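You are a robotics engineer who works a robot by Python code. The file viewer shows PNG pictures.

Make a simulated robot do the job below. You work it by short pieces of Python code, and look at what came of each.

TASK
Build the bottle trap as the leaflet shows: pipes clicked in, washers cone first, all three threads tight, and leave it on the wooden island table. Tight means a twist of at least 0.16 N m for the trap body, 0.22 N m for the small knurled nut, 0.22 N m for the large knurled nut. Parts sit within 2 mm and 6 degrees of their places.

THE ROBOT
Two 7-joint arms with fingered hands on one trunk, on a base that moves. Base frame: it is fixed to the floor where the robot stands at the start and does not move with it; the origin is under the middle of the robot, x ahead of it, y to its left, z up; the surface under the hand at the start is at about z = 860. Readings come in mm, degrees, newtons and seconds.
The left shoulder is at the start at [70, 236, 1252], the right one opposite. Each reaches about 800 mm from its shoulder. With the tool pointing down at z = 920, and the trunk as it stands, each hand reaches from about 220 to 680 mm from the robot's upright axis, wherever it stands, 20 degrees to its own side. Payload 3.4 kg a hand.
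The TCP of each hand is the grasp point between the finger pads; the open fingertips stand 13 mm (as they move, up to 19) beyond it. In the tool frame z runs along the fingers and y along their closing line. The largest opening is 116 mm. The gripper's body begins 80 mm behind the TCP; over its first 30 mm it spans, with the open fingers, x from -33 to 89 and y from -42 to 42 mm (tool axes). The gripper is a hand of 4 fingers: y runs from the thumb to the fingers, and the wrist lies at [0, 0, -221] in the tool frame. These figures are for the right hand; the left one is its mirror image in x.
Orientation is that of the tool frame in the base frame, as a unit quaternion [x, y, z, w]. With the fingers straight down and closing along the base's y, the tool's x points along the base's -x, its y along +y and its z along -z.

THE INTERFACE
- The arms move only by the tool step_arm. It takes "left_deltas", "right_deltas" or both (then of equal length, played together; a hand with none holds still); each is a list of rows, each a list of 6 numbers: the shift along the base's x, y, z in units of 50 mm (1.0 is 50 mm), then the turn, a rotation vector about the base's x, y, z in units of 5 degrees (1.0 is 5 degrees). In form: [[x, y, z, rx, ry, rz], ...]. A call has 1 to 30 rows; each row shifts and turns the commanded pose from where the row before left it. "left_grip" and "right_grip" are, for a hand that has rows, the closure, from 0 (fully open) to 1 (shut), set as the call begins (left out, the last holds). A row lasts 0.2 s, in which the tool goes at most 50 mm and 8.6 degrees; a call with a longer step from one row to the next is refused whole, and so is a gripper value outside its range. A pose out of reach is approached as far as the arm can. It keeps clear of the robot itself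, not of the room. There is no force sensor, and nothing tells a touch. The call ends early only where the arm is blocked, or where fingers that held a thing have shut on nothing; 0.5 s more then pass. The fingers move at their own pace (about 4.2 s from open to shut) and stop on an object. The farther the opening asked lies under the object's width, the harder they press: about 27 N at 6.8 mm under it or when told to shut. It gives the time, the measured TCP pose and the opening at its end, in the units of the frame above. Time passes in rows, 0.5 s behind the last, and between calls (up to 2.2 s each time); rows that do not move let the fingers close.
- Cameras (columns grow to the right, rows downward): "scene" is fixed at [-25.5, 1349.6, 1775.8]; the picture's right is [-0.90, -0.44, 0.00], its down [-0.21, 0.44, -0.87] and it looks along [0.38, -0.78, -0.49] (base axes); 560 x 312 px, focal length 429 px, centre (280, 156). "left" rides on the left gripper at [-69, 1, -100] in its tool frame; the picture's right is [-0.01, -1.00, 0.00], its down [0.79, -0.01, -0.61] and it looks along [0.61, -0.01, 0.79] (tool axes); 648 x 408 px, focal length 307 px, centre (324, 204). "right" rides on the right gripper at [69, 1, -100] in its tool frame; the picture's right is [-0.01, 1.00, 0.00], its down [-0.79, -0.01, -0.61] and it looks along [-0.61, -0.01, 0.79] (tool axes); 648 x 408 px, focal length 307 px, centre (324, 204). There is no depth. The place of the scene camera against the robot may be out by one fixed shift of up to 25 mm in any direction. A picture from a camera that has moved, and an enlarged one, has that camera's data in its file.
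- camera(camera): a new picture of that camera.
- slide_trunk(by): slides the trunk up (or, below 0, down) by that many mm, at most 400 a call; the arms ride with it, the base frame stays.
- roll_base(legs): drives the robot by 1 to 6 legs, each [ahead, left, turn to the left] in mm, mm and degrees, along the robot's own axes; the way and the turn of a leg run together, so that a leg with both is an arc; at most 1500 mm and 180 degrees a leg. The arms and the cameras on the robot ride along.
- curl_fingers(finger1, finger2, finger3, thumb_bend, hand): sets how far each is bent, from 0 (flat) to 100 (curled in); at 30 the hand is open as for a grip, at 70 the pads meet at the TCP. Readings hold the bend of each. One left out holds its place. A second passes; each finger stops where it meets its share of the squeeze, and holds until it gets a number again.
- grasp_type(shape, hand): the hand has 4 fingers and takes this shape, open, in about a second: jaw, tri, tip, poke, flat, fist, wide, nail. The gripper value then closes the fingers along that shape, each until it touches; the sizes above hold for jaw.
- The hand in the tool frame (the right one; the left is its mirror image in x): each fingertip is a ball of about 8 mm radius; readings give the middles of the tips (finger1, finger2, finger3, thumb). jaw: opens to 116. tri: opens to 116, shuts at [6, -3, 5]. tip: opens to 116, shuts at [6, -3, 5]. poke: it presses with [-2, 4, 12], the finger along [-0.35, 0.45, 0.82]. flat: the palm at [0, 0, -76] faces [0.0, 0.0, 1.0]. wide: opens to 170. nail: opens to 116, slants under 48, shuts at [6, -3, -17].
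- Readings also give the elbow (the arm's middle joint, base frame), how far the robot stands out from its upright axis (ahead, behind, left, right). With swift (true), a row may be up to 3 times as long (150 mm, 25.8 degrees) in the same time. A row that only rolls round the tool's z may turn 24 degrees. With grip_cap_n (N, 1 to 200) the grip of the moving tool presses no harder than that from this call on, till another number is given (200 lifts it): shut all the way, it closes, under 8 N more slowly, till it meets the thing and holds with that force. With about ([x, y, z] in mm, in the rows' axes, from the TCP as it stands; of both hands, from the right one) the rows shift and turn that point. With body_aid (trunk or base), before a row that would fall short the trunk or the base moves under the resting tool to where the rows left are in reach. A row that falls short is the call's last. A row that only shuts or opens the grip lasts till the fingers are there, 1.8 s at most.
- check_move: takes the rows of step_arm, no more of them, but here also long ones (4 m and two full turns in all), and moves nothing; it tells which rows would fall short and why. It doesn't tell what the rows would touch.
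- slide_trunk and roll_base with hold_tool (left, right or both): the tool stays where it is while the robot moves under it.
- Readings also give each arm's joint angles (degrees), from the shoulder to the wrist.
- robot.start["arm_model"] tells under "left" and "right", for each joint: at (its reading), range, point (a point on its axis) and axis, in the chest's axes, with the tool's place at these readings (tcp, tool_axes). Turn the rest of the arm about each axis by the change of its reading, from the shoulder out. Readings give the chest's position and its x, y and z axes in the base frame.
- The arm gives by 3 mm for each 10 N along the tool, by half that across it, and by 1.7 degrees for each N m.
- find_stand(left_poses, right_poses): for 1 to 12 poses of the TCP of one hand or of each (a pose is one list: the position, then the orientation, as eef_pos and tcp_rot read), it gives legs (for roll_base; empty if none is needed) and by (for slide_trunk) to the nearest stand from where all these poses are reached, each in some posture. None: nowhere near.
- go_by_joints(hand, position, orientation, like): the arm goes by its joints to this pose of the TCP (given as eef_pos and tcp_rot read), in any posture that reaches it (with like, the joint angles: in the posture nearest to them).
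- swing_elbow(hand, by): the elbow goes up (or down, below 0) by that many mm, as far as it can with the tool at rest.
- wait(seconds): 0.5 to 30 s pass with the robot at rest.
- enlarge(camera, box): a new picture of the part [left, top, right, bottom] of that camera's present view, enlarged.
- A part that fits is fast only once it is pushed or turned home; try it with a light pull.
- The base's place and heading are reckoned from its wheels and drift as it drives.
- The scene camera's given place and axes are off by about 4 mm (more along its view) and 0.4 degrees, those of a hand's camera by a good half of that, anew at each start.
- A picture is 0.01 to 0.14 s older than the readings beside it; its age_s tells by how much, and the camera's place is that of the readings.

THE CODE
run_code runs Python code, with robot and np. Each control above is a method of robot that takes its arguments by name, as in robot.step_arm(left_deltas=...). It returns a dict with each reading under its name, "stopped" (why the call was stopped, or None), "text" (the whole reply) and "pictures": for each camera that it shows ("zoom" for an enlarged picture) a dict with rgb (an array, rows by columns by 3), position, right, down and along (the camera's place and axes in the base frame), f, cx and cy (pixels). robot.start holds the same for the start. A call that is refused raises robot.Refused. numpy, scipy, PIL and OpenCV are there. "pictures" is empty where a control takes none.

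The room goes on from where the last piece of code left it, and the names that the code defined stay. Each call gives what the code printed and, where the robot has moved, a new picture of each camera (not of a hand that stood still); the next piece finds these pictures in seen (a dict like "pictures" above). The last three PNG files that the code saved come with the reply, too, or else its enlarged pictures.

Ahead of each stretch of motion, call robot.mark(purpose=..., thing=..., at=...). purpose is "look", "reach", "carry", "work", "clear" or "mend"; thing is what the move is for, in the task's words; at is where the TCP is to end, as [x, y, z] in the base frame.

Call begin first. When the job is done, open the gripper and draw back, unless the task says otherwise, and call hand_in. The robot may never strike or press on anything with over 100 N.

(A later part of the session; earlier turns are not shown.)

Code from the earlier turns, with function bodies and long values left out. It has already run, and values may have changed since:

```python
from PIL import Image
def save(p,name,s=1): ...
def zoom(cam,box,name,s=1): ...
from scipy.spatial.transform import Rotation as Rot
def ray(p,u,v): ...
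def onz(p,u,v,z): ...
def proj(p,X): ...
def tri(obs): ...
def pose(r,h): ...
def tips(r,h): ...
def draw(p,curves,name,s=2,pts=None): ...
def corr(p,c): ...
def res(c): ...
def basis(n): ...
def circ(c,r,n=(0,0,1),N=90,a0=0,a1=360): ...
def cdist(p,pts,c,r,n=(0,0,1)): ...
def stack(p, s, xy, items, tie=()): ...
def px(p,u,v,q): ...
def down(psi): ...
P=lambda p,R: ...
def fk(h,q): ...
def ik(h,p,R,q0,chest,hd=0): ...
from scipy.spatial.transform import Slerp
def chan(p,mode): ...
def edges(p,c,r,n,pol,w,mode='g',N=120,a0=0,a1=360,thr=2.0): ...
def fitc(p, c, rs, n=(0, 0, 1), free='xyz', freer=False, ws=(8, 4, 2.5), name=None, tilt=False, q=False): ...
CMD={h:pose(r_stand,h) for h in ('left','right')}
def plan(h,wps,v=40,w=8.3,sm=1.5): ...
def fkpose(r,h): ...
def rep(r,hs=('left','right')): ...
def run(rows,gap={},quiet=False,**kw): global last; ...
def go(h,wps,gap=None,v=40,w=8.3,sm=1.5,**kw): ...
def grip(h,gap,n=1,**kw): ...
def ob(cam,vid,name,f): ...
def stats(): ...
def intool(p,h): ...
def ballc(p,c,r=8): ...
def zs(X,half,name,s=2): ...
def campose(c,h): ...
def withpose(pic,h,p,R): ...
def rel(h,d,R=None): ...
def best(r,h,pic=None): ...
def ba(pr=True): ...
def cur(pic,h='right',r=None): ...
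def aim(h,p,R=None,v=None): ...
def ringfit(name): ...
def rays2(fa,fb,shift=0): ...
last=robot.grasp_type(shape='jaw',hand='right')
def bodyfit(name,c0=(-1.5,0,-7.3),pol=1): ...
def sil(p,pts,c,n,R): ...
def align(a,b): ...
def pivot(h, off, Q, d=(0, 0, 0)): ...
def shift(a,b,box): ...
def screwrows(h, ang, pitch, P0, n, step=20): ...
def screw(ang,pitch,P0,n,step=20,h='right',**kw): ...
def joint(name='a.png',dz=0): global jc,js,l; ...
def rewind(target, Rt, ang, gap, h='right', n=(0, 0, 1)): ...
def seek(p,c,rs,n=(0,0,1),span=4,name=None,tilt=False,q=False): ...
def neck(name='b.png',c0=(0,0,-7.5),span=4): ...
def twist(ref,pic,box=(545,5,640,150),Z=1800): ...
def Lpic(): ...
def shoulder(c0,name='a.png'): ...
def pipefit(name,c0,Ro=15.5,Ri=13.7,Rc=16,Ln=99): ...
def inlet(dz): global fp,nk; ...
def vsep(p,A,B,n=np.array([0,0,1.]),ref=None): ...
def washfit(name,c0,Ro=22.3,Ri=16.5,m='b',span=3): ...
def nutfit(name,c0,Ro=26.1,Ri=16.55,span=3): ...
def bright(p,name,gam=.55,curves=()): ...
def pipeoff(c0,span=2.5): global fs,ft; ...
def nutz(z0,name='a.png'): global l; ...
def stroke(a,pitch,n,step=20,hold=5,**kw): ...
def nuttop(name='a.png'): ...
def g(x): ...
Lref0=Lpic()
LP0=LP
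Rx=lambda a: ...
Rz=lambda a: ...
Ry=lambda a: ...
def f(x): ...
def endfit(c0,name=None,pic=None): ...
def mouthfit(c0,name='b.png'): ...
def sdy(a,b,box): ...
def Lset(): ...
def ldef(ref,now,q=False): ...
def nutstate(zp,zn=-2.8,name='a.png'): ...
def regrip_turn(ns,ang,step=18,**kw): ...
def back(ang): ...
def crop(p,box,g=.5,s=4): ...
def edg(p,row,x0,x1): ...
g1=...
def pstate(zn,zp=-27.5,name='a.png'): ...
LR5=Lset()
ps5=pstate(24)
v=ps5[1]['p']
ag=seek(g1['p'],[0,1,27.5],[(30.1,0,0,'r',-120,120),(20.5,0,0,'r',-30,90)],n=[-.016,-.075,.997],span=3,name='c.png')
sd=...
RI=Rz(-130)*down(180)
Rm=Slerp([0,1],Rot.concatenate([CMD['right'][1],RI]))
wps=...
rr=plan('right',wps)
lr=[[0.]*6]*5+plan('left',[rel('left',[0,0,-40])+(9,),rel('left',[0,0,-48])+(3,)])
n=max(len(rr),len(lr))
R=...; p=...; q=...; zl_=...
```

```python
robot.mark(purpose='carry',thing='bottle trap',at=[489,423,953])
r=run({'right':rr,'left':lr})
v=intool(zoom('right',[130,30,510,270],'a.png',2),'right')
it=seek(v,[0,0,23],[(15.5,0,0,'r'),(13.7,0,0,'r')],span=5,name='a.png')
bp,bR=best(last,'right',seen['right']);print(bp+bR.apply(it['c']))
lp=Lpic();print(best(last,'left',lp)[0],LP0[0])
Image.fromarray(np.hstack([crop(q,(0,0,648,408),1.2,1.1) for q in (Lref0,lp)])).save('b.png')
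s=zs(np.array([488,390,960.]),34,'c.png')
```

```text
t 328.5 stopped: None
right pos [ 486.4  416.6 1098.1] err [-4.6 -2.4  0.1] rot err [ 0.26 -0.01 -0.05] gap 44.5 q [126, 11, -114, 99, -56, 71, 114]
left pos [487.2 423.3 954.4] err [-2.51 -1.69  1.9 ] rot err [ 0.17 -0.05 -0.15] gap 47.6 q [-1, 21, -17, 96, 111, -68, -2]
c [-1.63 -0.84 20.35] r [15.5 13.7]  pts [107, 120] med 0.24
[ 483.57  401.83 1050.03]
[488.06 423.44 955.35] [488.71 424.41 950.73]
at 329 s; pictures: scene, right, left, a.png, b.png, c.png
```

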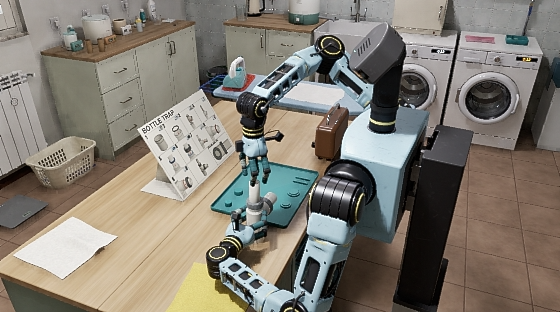

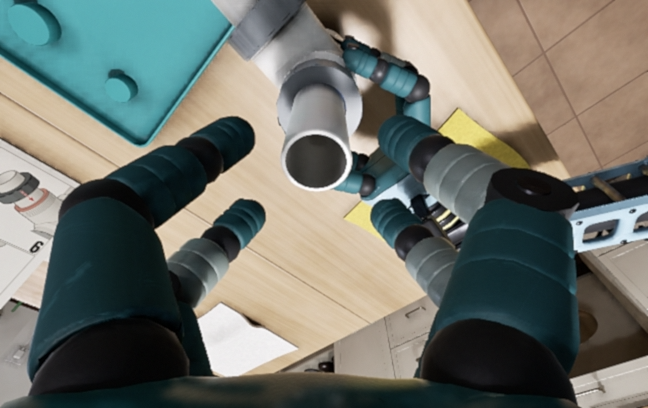

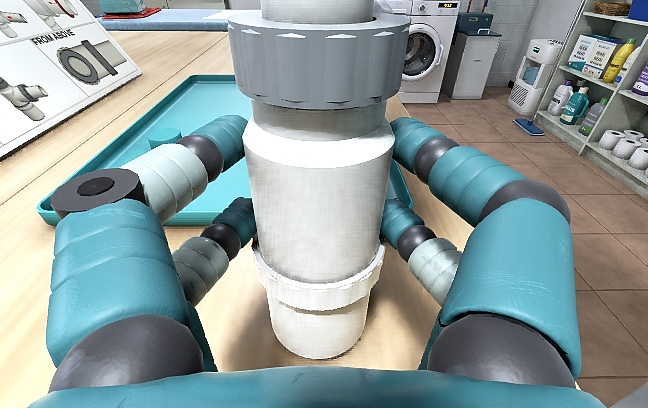

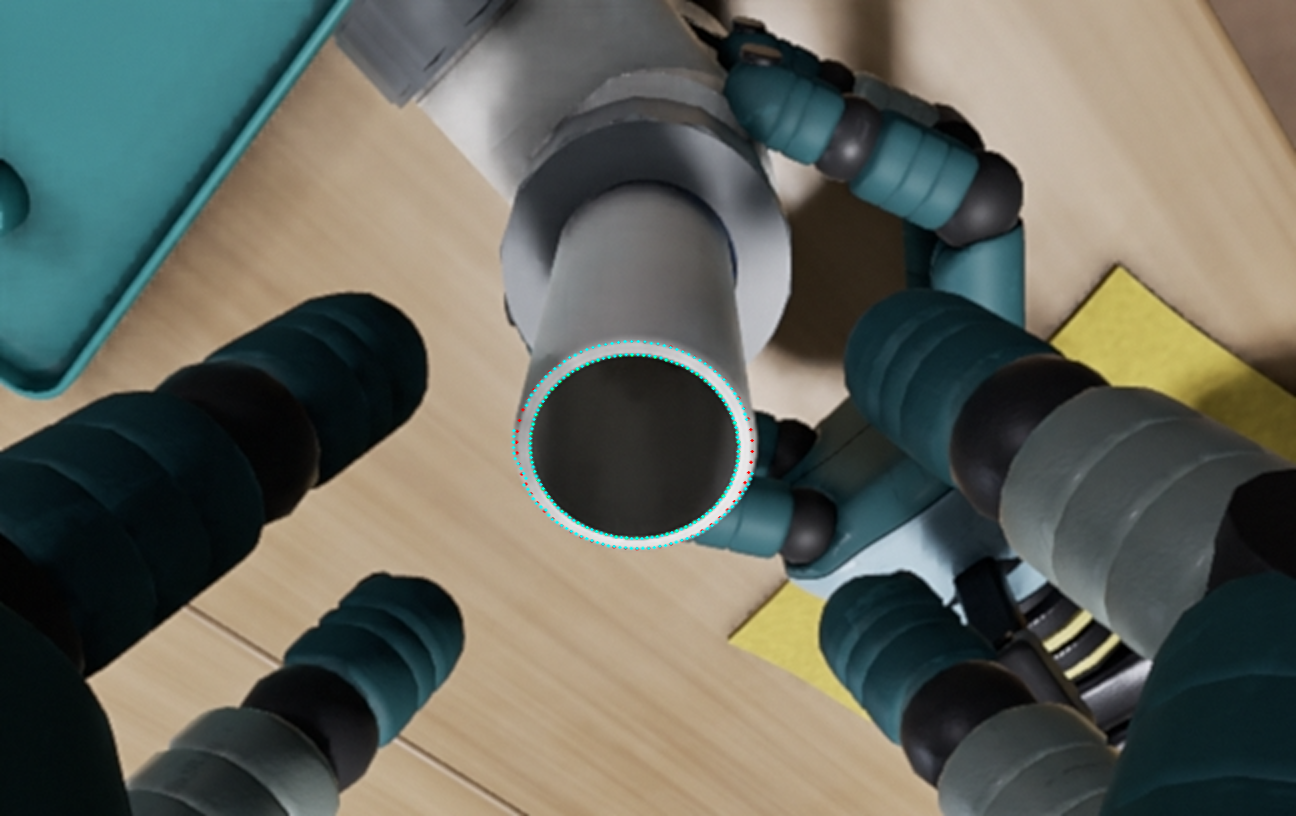

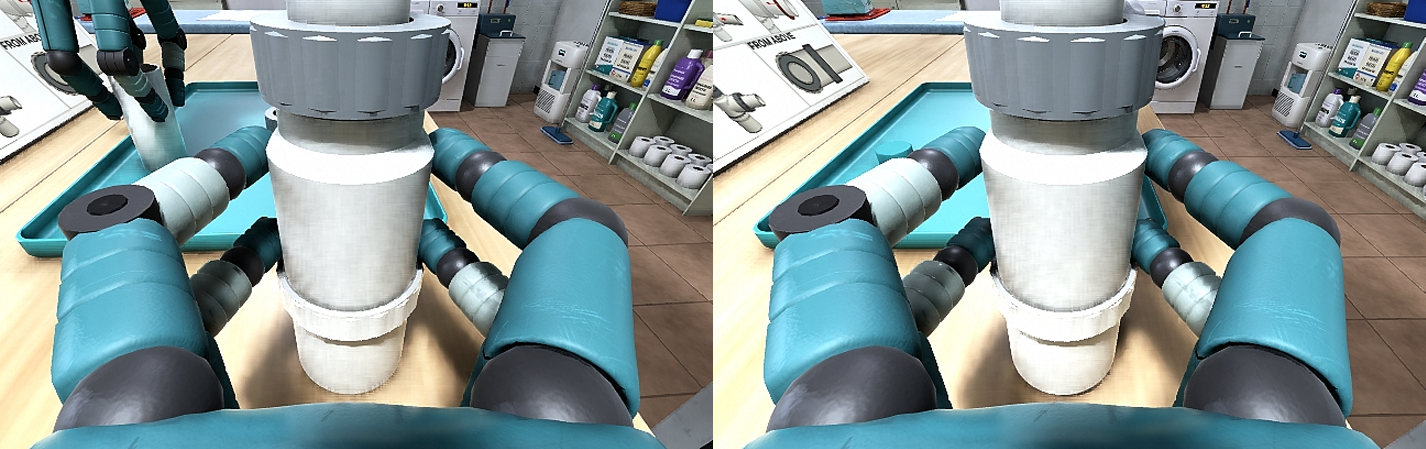

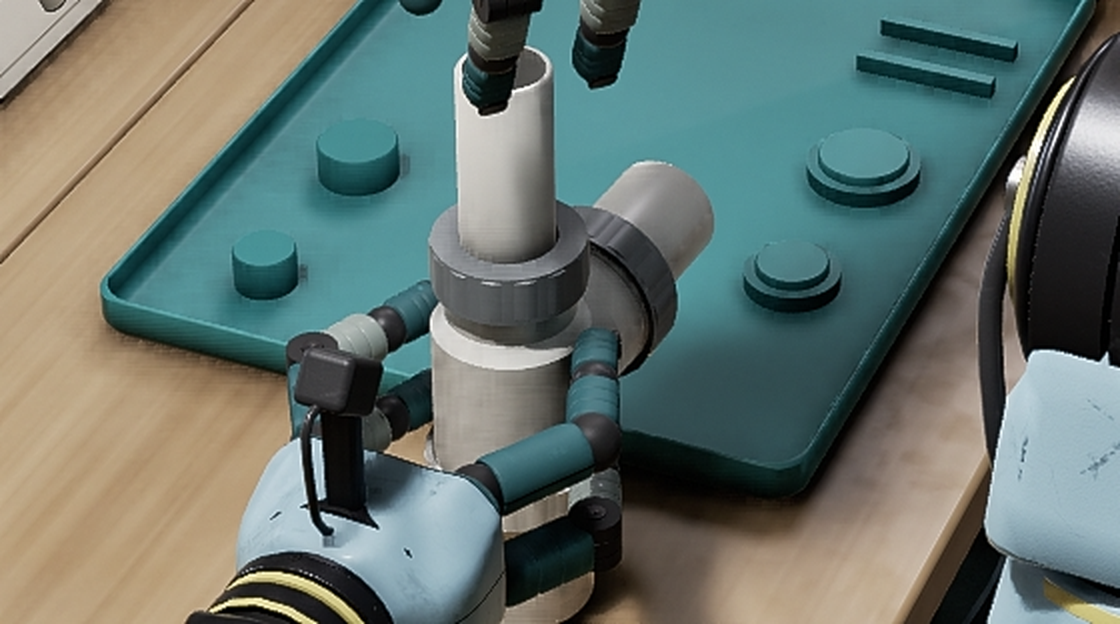

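```python
robot.mark(purpose='mend',thing='inlet pipe',at=[488,417,1044])
d=RI.apply([-1.2,-1.1,0])
r=run({'right':plan('right',[rel('right',d+[0,0,-15])+(9,),rel('right',d+[0,0,-54])+(9,)]),'left':plan('left',[rel('left',[0,0,-4.2])+(1.2,)])},{'right':26})
def itop(z,name='a.png'):
    v=intool(zoom('right',[130,55,510,295],name,2),'right')
    return seek(v,[-.5,.5,z],[(15.5,0,0,'r'),(13.7,0,0,'r')],span=3,name=name)
i0=itop(-30)
n0=seek(i0['p'],[0,.8,36],[(26.1,0,0,'r',-55,55),(16.55,0,0,'r',-20,70)],span=3)
LP=(best(last,'left')[0],CMD['left'][1]);print(LP[0]);LR6=Lset()
def inl(name='b.png'):
    p=robot.enlarge(camera='left',box=[200,0,440,151.1])['pictures']['zoom'];save(p,name,2)
    o=[(edg(p,row,a-12,a+12)+edg(p,row,b_-12,b_+12))/2 for row,(a,b_) in ((10,(167,473)),(40,(170,470)),(310,(145,501)),(370,(116,529)))];print('pipe, body centres',o);return p
li0=inl()
sI0=zs(np.array([489,417,1035.]),14,'c.png')
```

```text
t 330.6 stopped: None
right pos [ 489.   417.7 1042.9] err [-3.61 -1.51 -1.1 ] rot err [ 0.26 -0.01 -0.05] gap 26.6 q [122, 8, -119, 100, -60, 64, 116]
left pos [487.  422.8 952.2] err [-2.71 -2.19  3.9 ] rot err [ 0.   -0.    0.03] gap 47.6 q [-1, 21, -17, 95, 111, -68, -3]
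c [  0.14   0.81 -31.41] r [15.5 13.7]  pts [113, 112] med 0.51
c [-0.53  1.34 35.92] r [26.1  16.55]  pts [106, 99] med 0.03
[487.12 423.12 951.86]
pipe, body centres [np.float64(315.95), np.float64(316.25), np.float64(320.45), np.float64(320.0)]
at 331 s; pictures: scene, right, left, a.png, b.png, c.png
```

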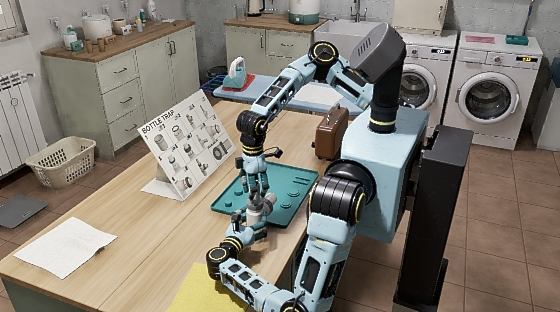

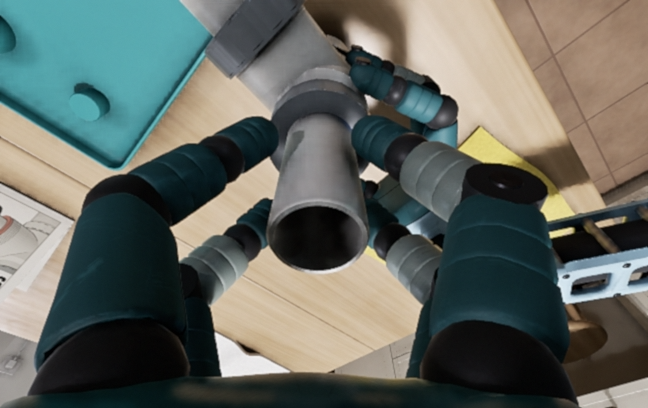

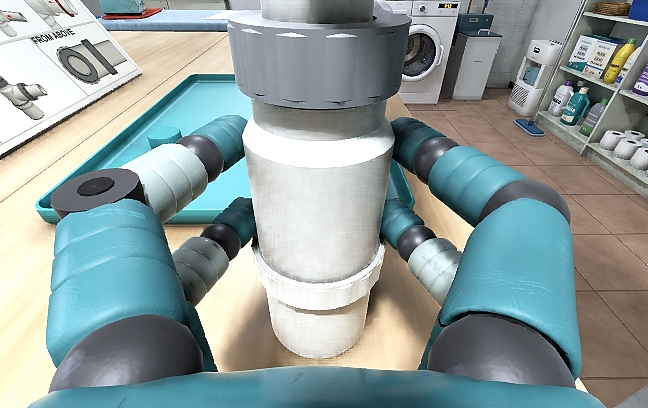

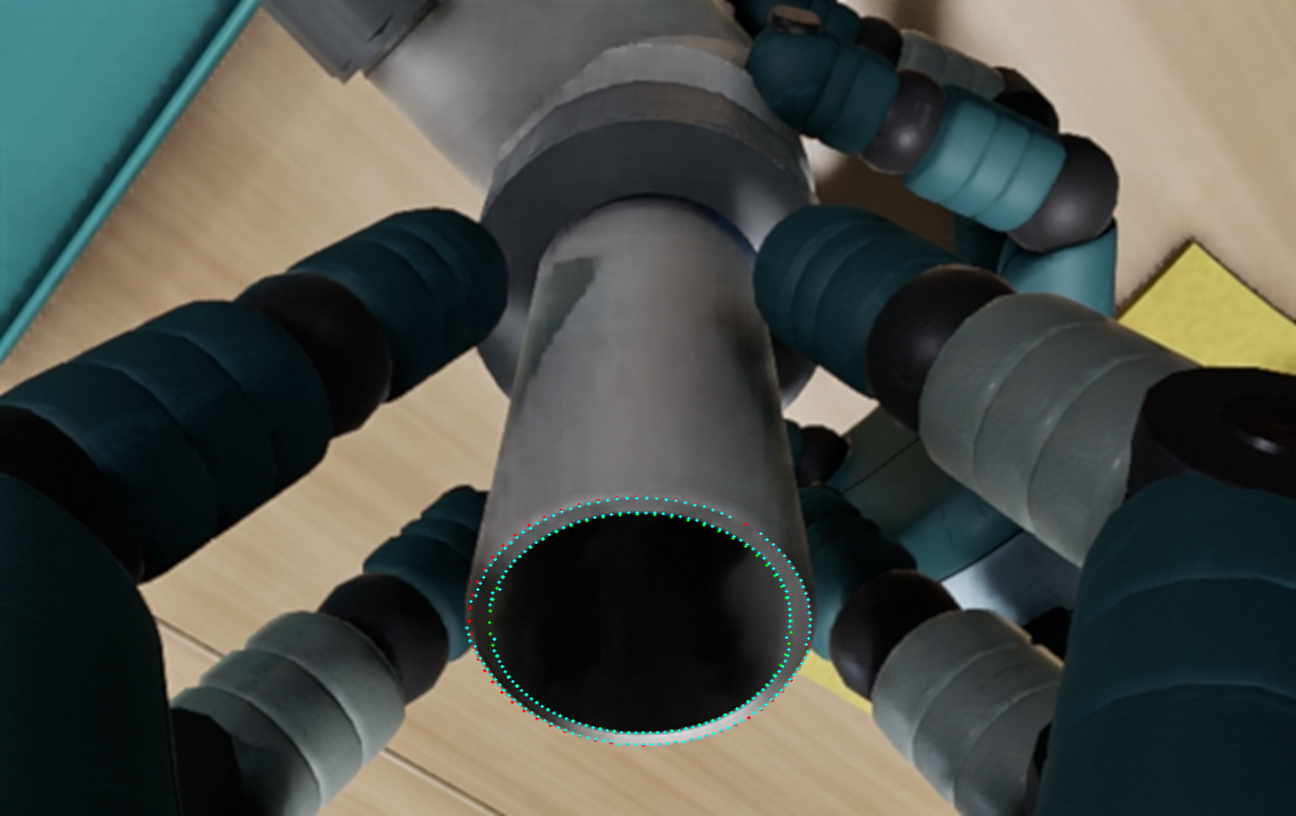

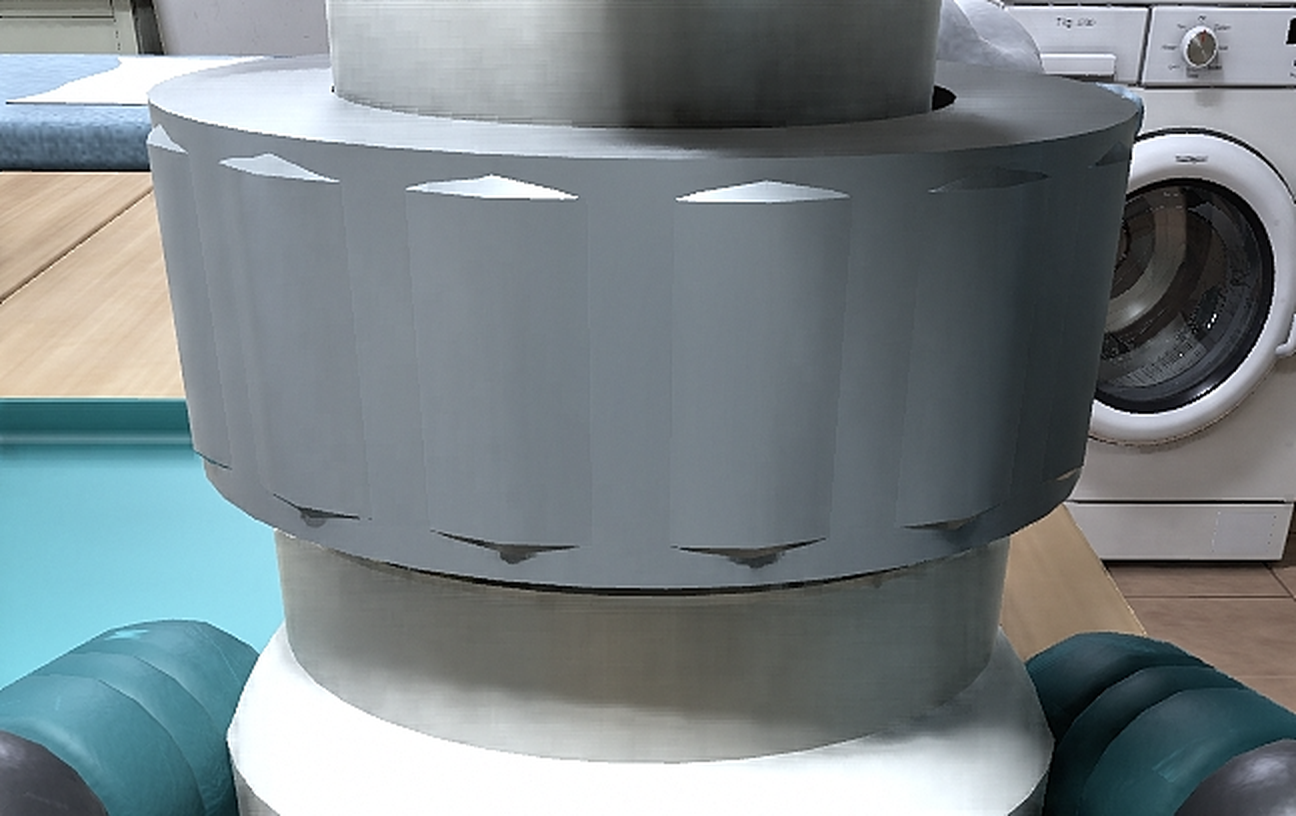

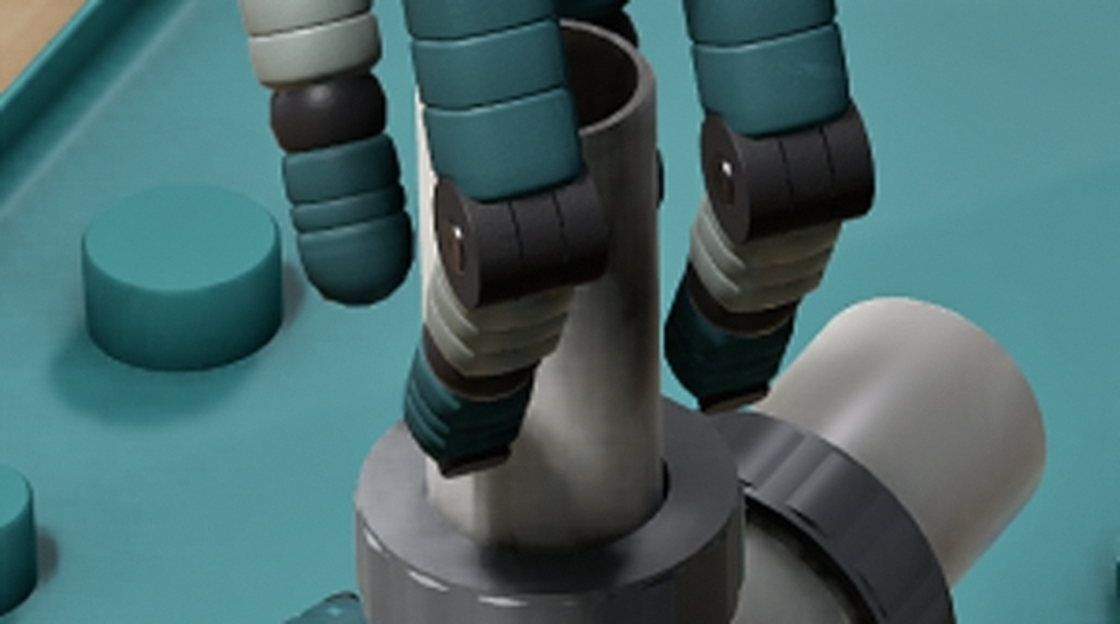

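```python
d=RI.apply([-0.1,0.4,0])
r=run({'right':[[*map(float,d/50),0,0,0]]+[[0.]*6]*4},{'right':0},grip_cap_n=16)
i1=itop(-31.4);li1=inl();print(shift(i0['p'],i1['p'],(540,70,760,160)),shift(i0['p'],i1['p'],(540,470,740,550)))
r=go('right',[rel('right',[0,0,-8])+(2,)])
i2=itop(-31.4);li2=inl();print(shift(i0['p'],i2['p'],(540,70,760,160)),shift(i0['p'],i2['p'],(540,470,740,550)))
print('px per mm: nut',proj(i0['p'],np.array([26,0,35.]))-proj(i0['p'],np.array([26,0,36.])),'pipe',proj(i0['p'],np.array([14,0,-32.4]))-proj(i0['p'],np.array([14,0,-31.4])))
sI1=zs(np.array([489,417,1035.]),14,'c.png');print(shift(sI0,sI1,(590,20,670,140)),shift(sI0,sI1,(350,540,750,620)),shift(sI0,sI1,(690,90,880,250)),proj(sI0,np.array([489,417,1069.]))-proj(sI0,np.array([489,417,1070.])))
```

```text
t 332.5 stopped: None
right pos [ 488.8  418.8 1043.5] err [-3.57 -0.75 -0.5 ] rot err [ 0.26 -0.01 -0.05] gap 9.7 q [122, 8, -119, 100, -60, 64, 116]
c [ -1.24   0.1  -31.91] r [15.5 13.7]  pts [116, 104] med 0.49
pipe, body centres [np.float64(318.3), np.float64(317.8), np.float64(320.3), np.float64(320.0)]
[-2.01 -0.2   0.99] [-5.43  8.14  0.99]
t 334.0 stopped: None
right pos [ 488.2  418.7 1040.3] err [-4.17 -0.85  4.3 ] rot err [ 0.41 -0.06 -0.05] gap 9.7 q [121, 8, -119, 100, -60, 64, 116]
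c [ -1.15   0.28 -33.09] r [15.5 13.7]  pts [113, 102] med 0.51
pipe, body centres [np.float64(317.55), np.float64(317.65), np.float64(319.3), np.float64(318.79999999999995)]
[-3.39  0.68  0.98] [-4.21 12.24  0.98]
px per mm: nut [-0.07  1.21] pipe [-0.16  3.7 ]
[  6.   -10.     0.61] [0.   2.   0.89] [-7.27  7.93  0.81] [0.12 3.12]
at 334 s; pictures: scene, right, left, a.png, b.png, c.png
```

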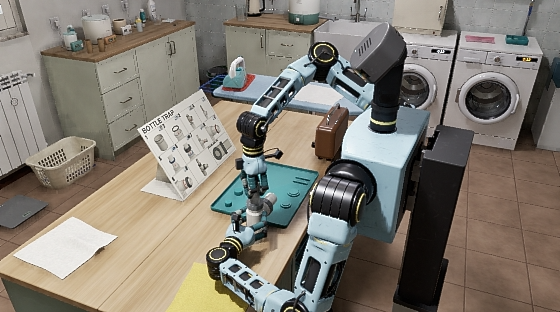

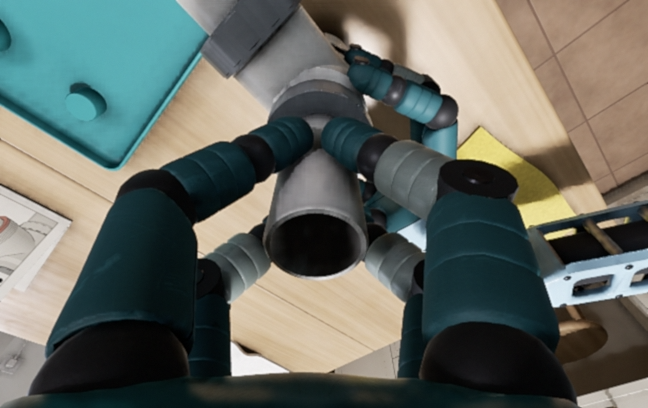

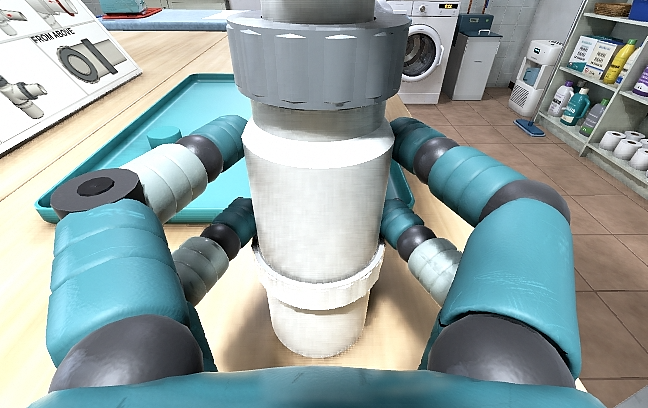

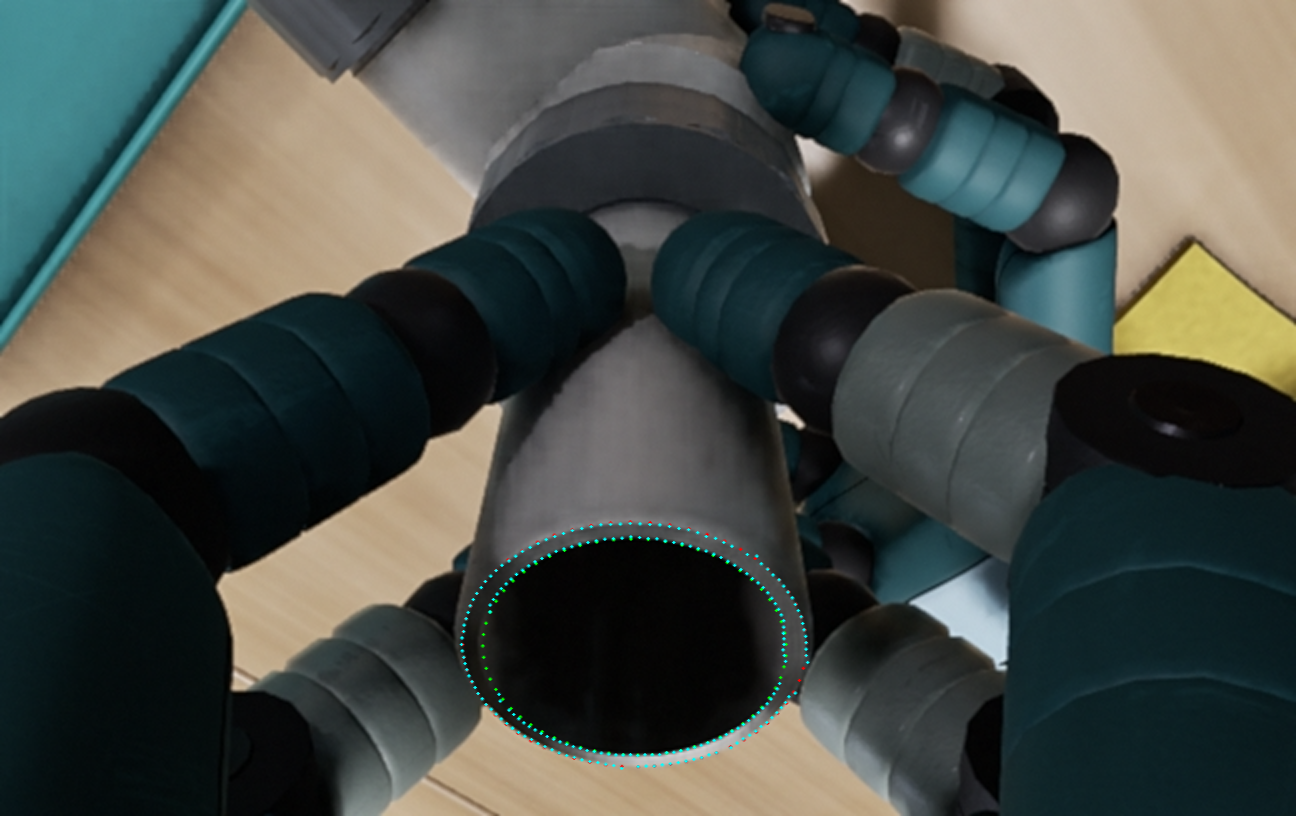

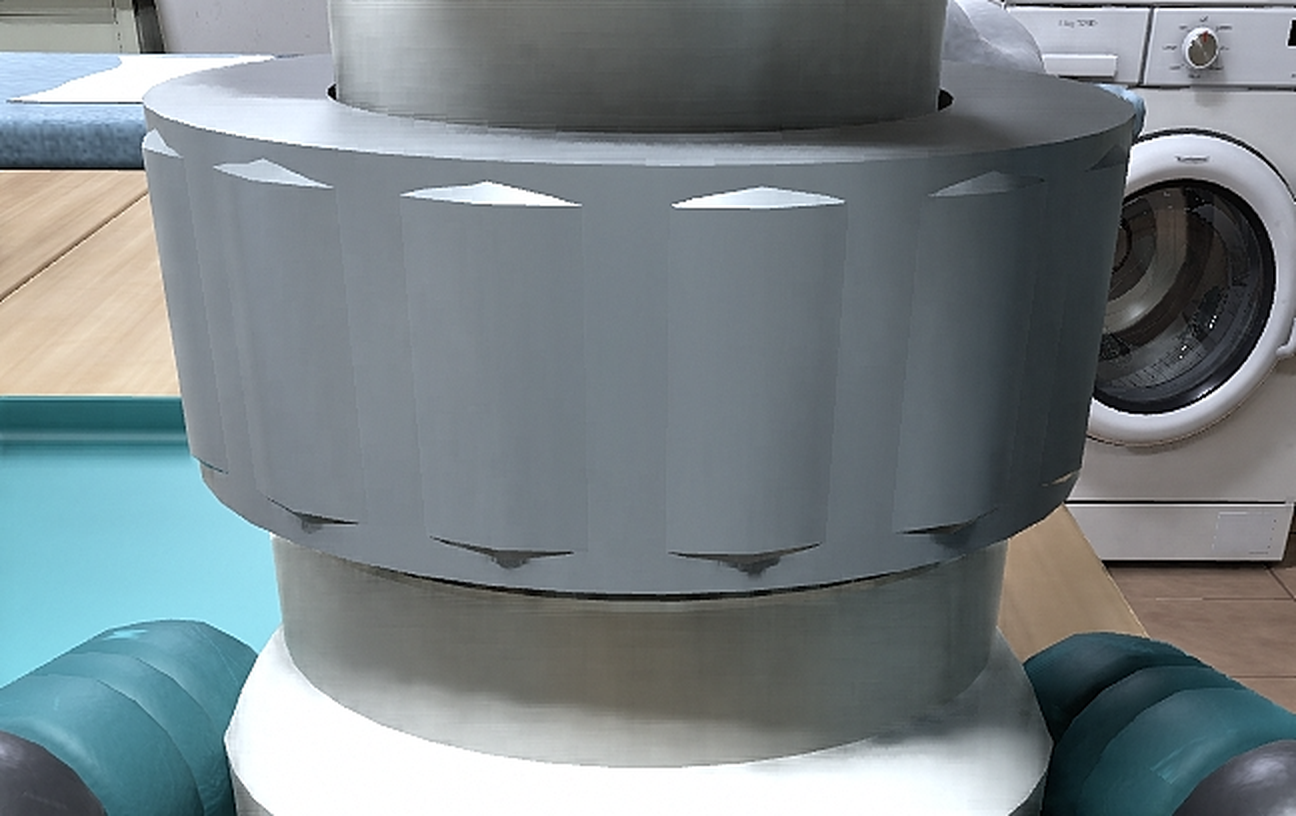

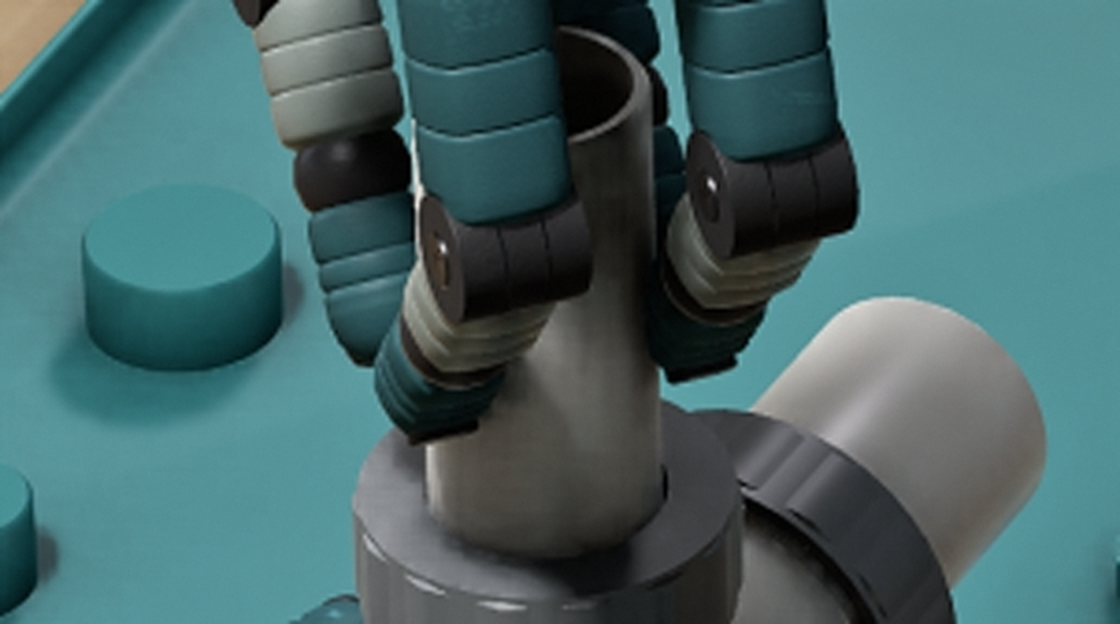

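```python
r=go('right',[rel('right',[0,0,9])+(2,)])
i3=itop(-31.4);li3=inl();print(shift(i0['p'],i3['p'],(540,70,760,160)),shift(i0['p'],i3['p'],(540,470,740,550)))
sI2=zs(np.array([489,417,1035.]),14,'c.png');print('pipe top',shift(sI1,sI2,(580,20,660,150)),'nut',shift(sI1,sI2,(350,520,750,600)),'hand',shift(sI1,sI2,(690,10,860,150)))
Image.fromarray(np.hstack([crop(q,(170,0,440,312),.8,1.8) for q in (sI0,sI1,sI2)])).save('c.png')
```

```text
t 336.0 stopped: None
right pos [ 490.6  418.1 1045.9] err [-1.77 -1.45  0.9 ] rot err [ 0.26 -0.01 -0.05] gap 9.4 q [122, 9, -119, 100, -60, 64, 116]
c [ -0.87  -0.04 -32.31] r [15.5 13.7]  pts [117, 106] med 0.48
pipe, body centres [np.float64(314.7), np.float64(315.6), np.float64(319.9), np.float64(319.59999999999997)]
[-1.01 -3.42  0.98] [-6.81  7.81  0.99]
pipe top [ 20.   -10.     0.29] nut [ 2.03 -2.5   0.93] hand [ 3.  -5.   0.8]
at 336 s; pictures: scene, right, left, a.png, b.png, c.png
```

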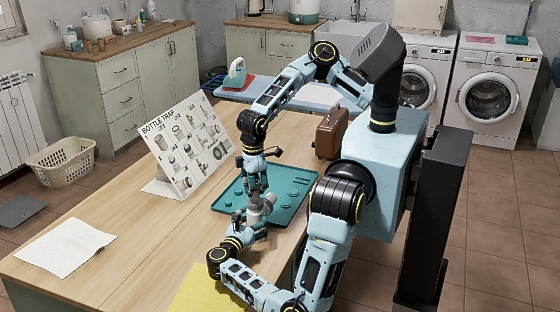

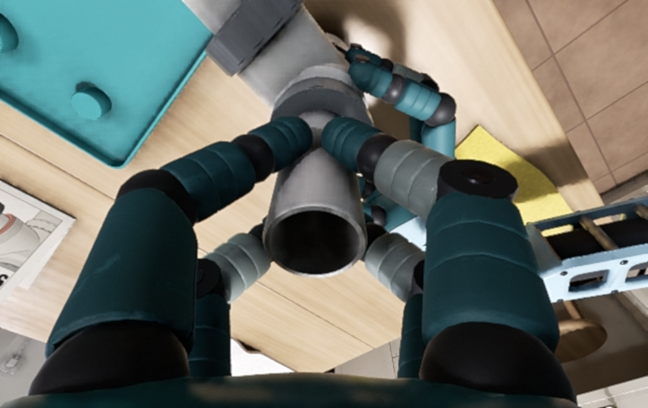

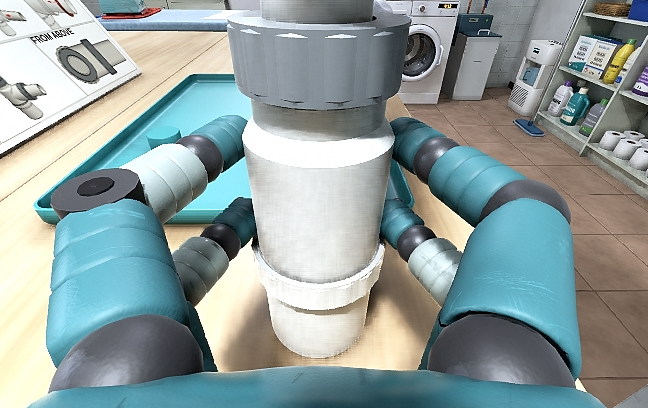

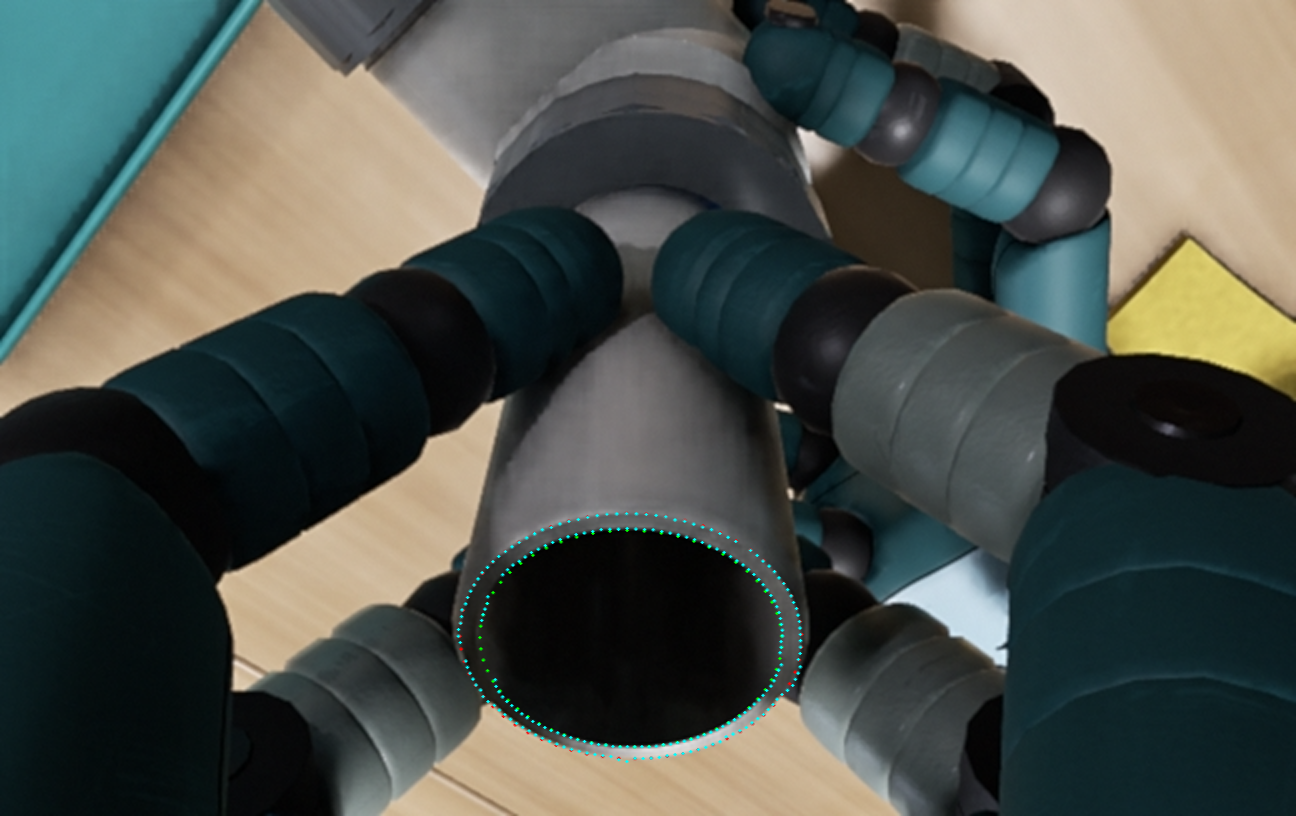

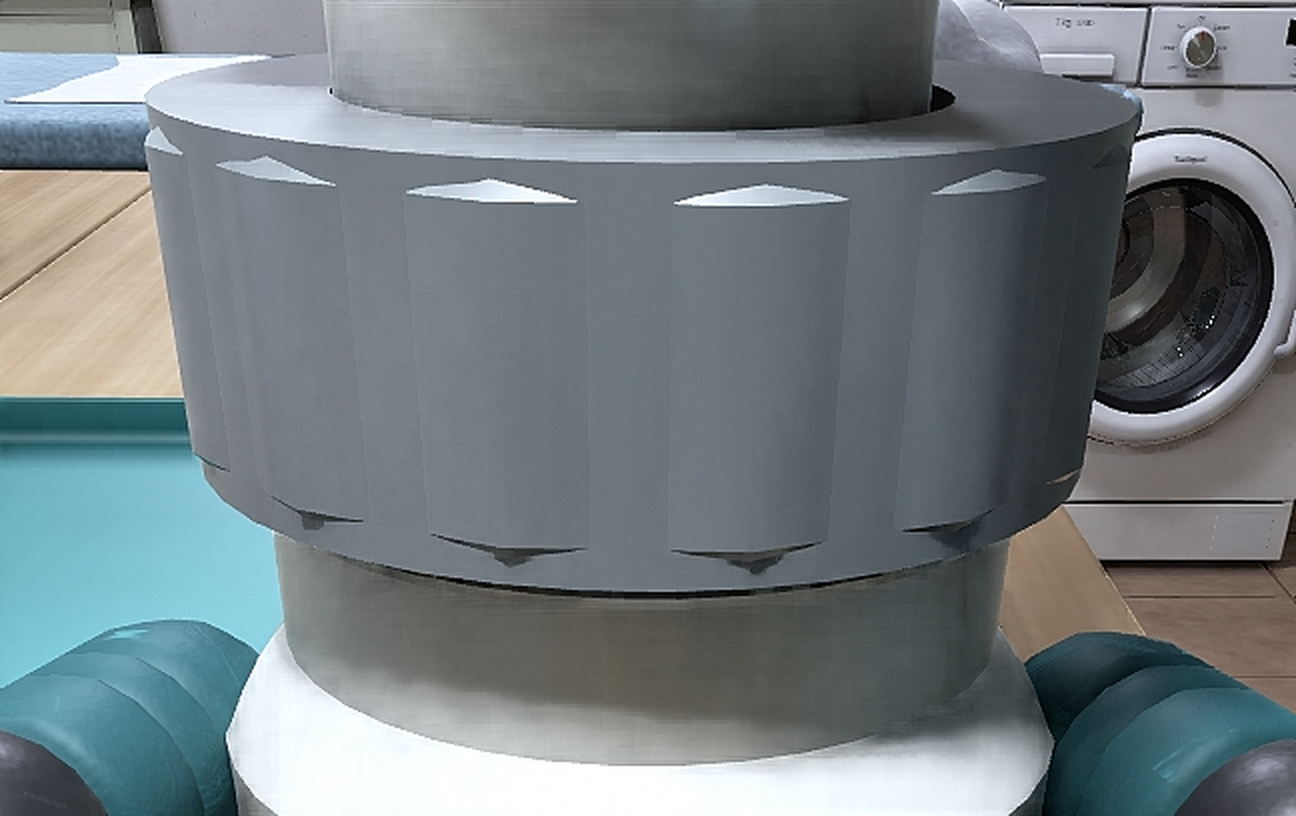

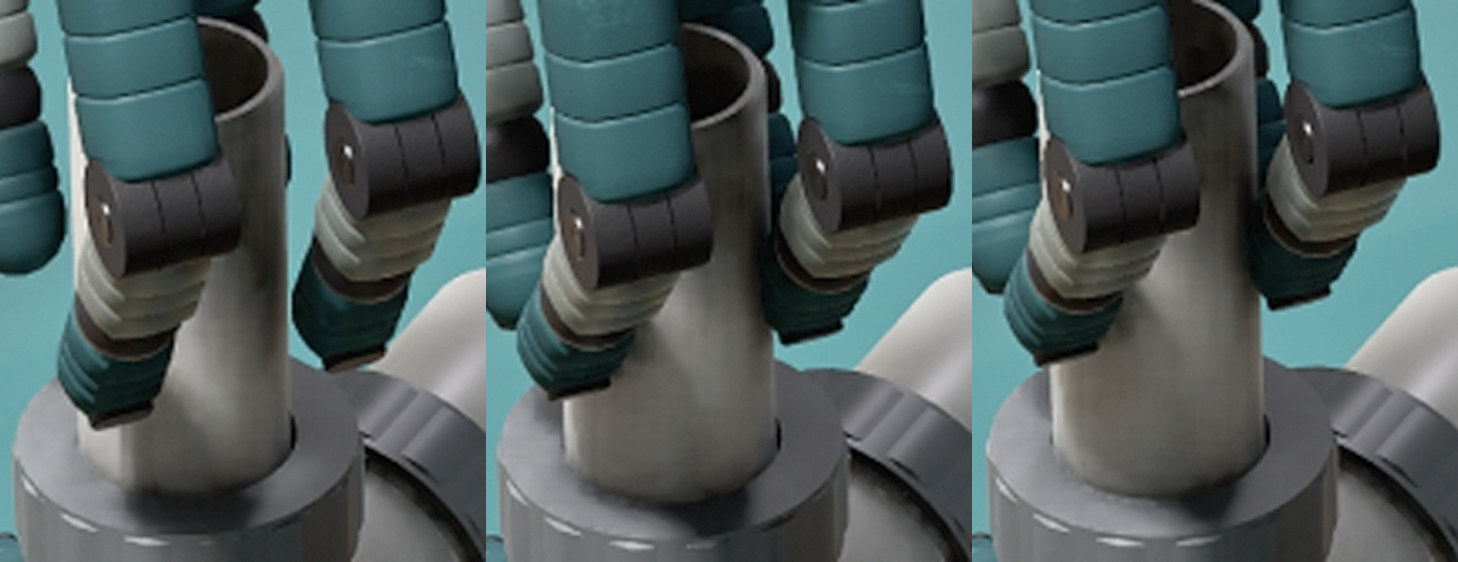

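```python
robot.mark(purpose='mend',thing='inlet pipe',at=[488,418,1040])
def sIs():
    return zs(np.array([489,417,1050.]),17,'c.png')
def istate(ref=None):
    i=itop(-32);l=inl();s=sIs()
    print(' nut in right cam',shift(i0['p'],i['p'],(540,70,760,160)),'pipe',shift(i0['p'],i['p'],(540,470,740,550)))
    return i,l,s
r=go('right',[rel('right',[-0.7,0,7])+(2.5,)])
A1=istate()
r=go('right',[rel('right',[0,0,-13])+(2,)])
A2=istate()
Image.fromarray(np.hstack([crop(q[2],(170,0,440,312),.8,2.4) for q in (A1,A2)])).save('c.png')
```

```text
t 338.4 stopped: None
right pos [ 488.1  418.4 1051.6] err [-3.57 -1.15 -0.4 ] rot err [ 0.26 -0.01 -0.05] gap 9.4 q [122, 9, -118, 100, -60, 65, 115]
c [ -0.8    0.06 -32.32] r [15.5 13.7]  pts [114, 109] med 0.56
pipe, body centres [np.float64(317.6), np.float64(319.05), np.float64(319.75), np.float64(319.65)]
 nut in right cam [-3.87 -9.78  0.96] pipe [-6.27  7.72  0.99]
t 340.7 stopped: None
right pos [ 488.2  418.3 1041.2] err [-3.47 -1.25  2.2 ] rot err [ 0.3  -0.11 -0.05] gap 9.5 q [121, 8, -119, 100, -60, 64, 116]
c [ -0.82   0.36 -32.79] r [15.5 13.7]  pts [115, 105] med 0.46
pipe, body centres [np.float64(320.15), np.float64(319.1), np.float64(319.8), np.float64(319.45)]
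 nut in right cam [-3.17  2.19  0.98] pipe [-3.8   9.1   0.99]
at 341 s; pictures: scene, right, left, a.png, b.png, c.png
```

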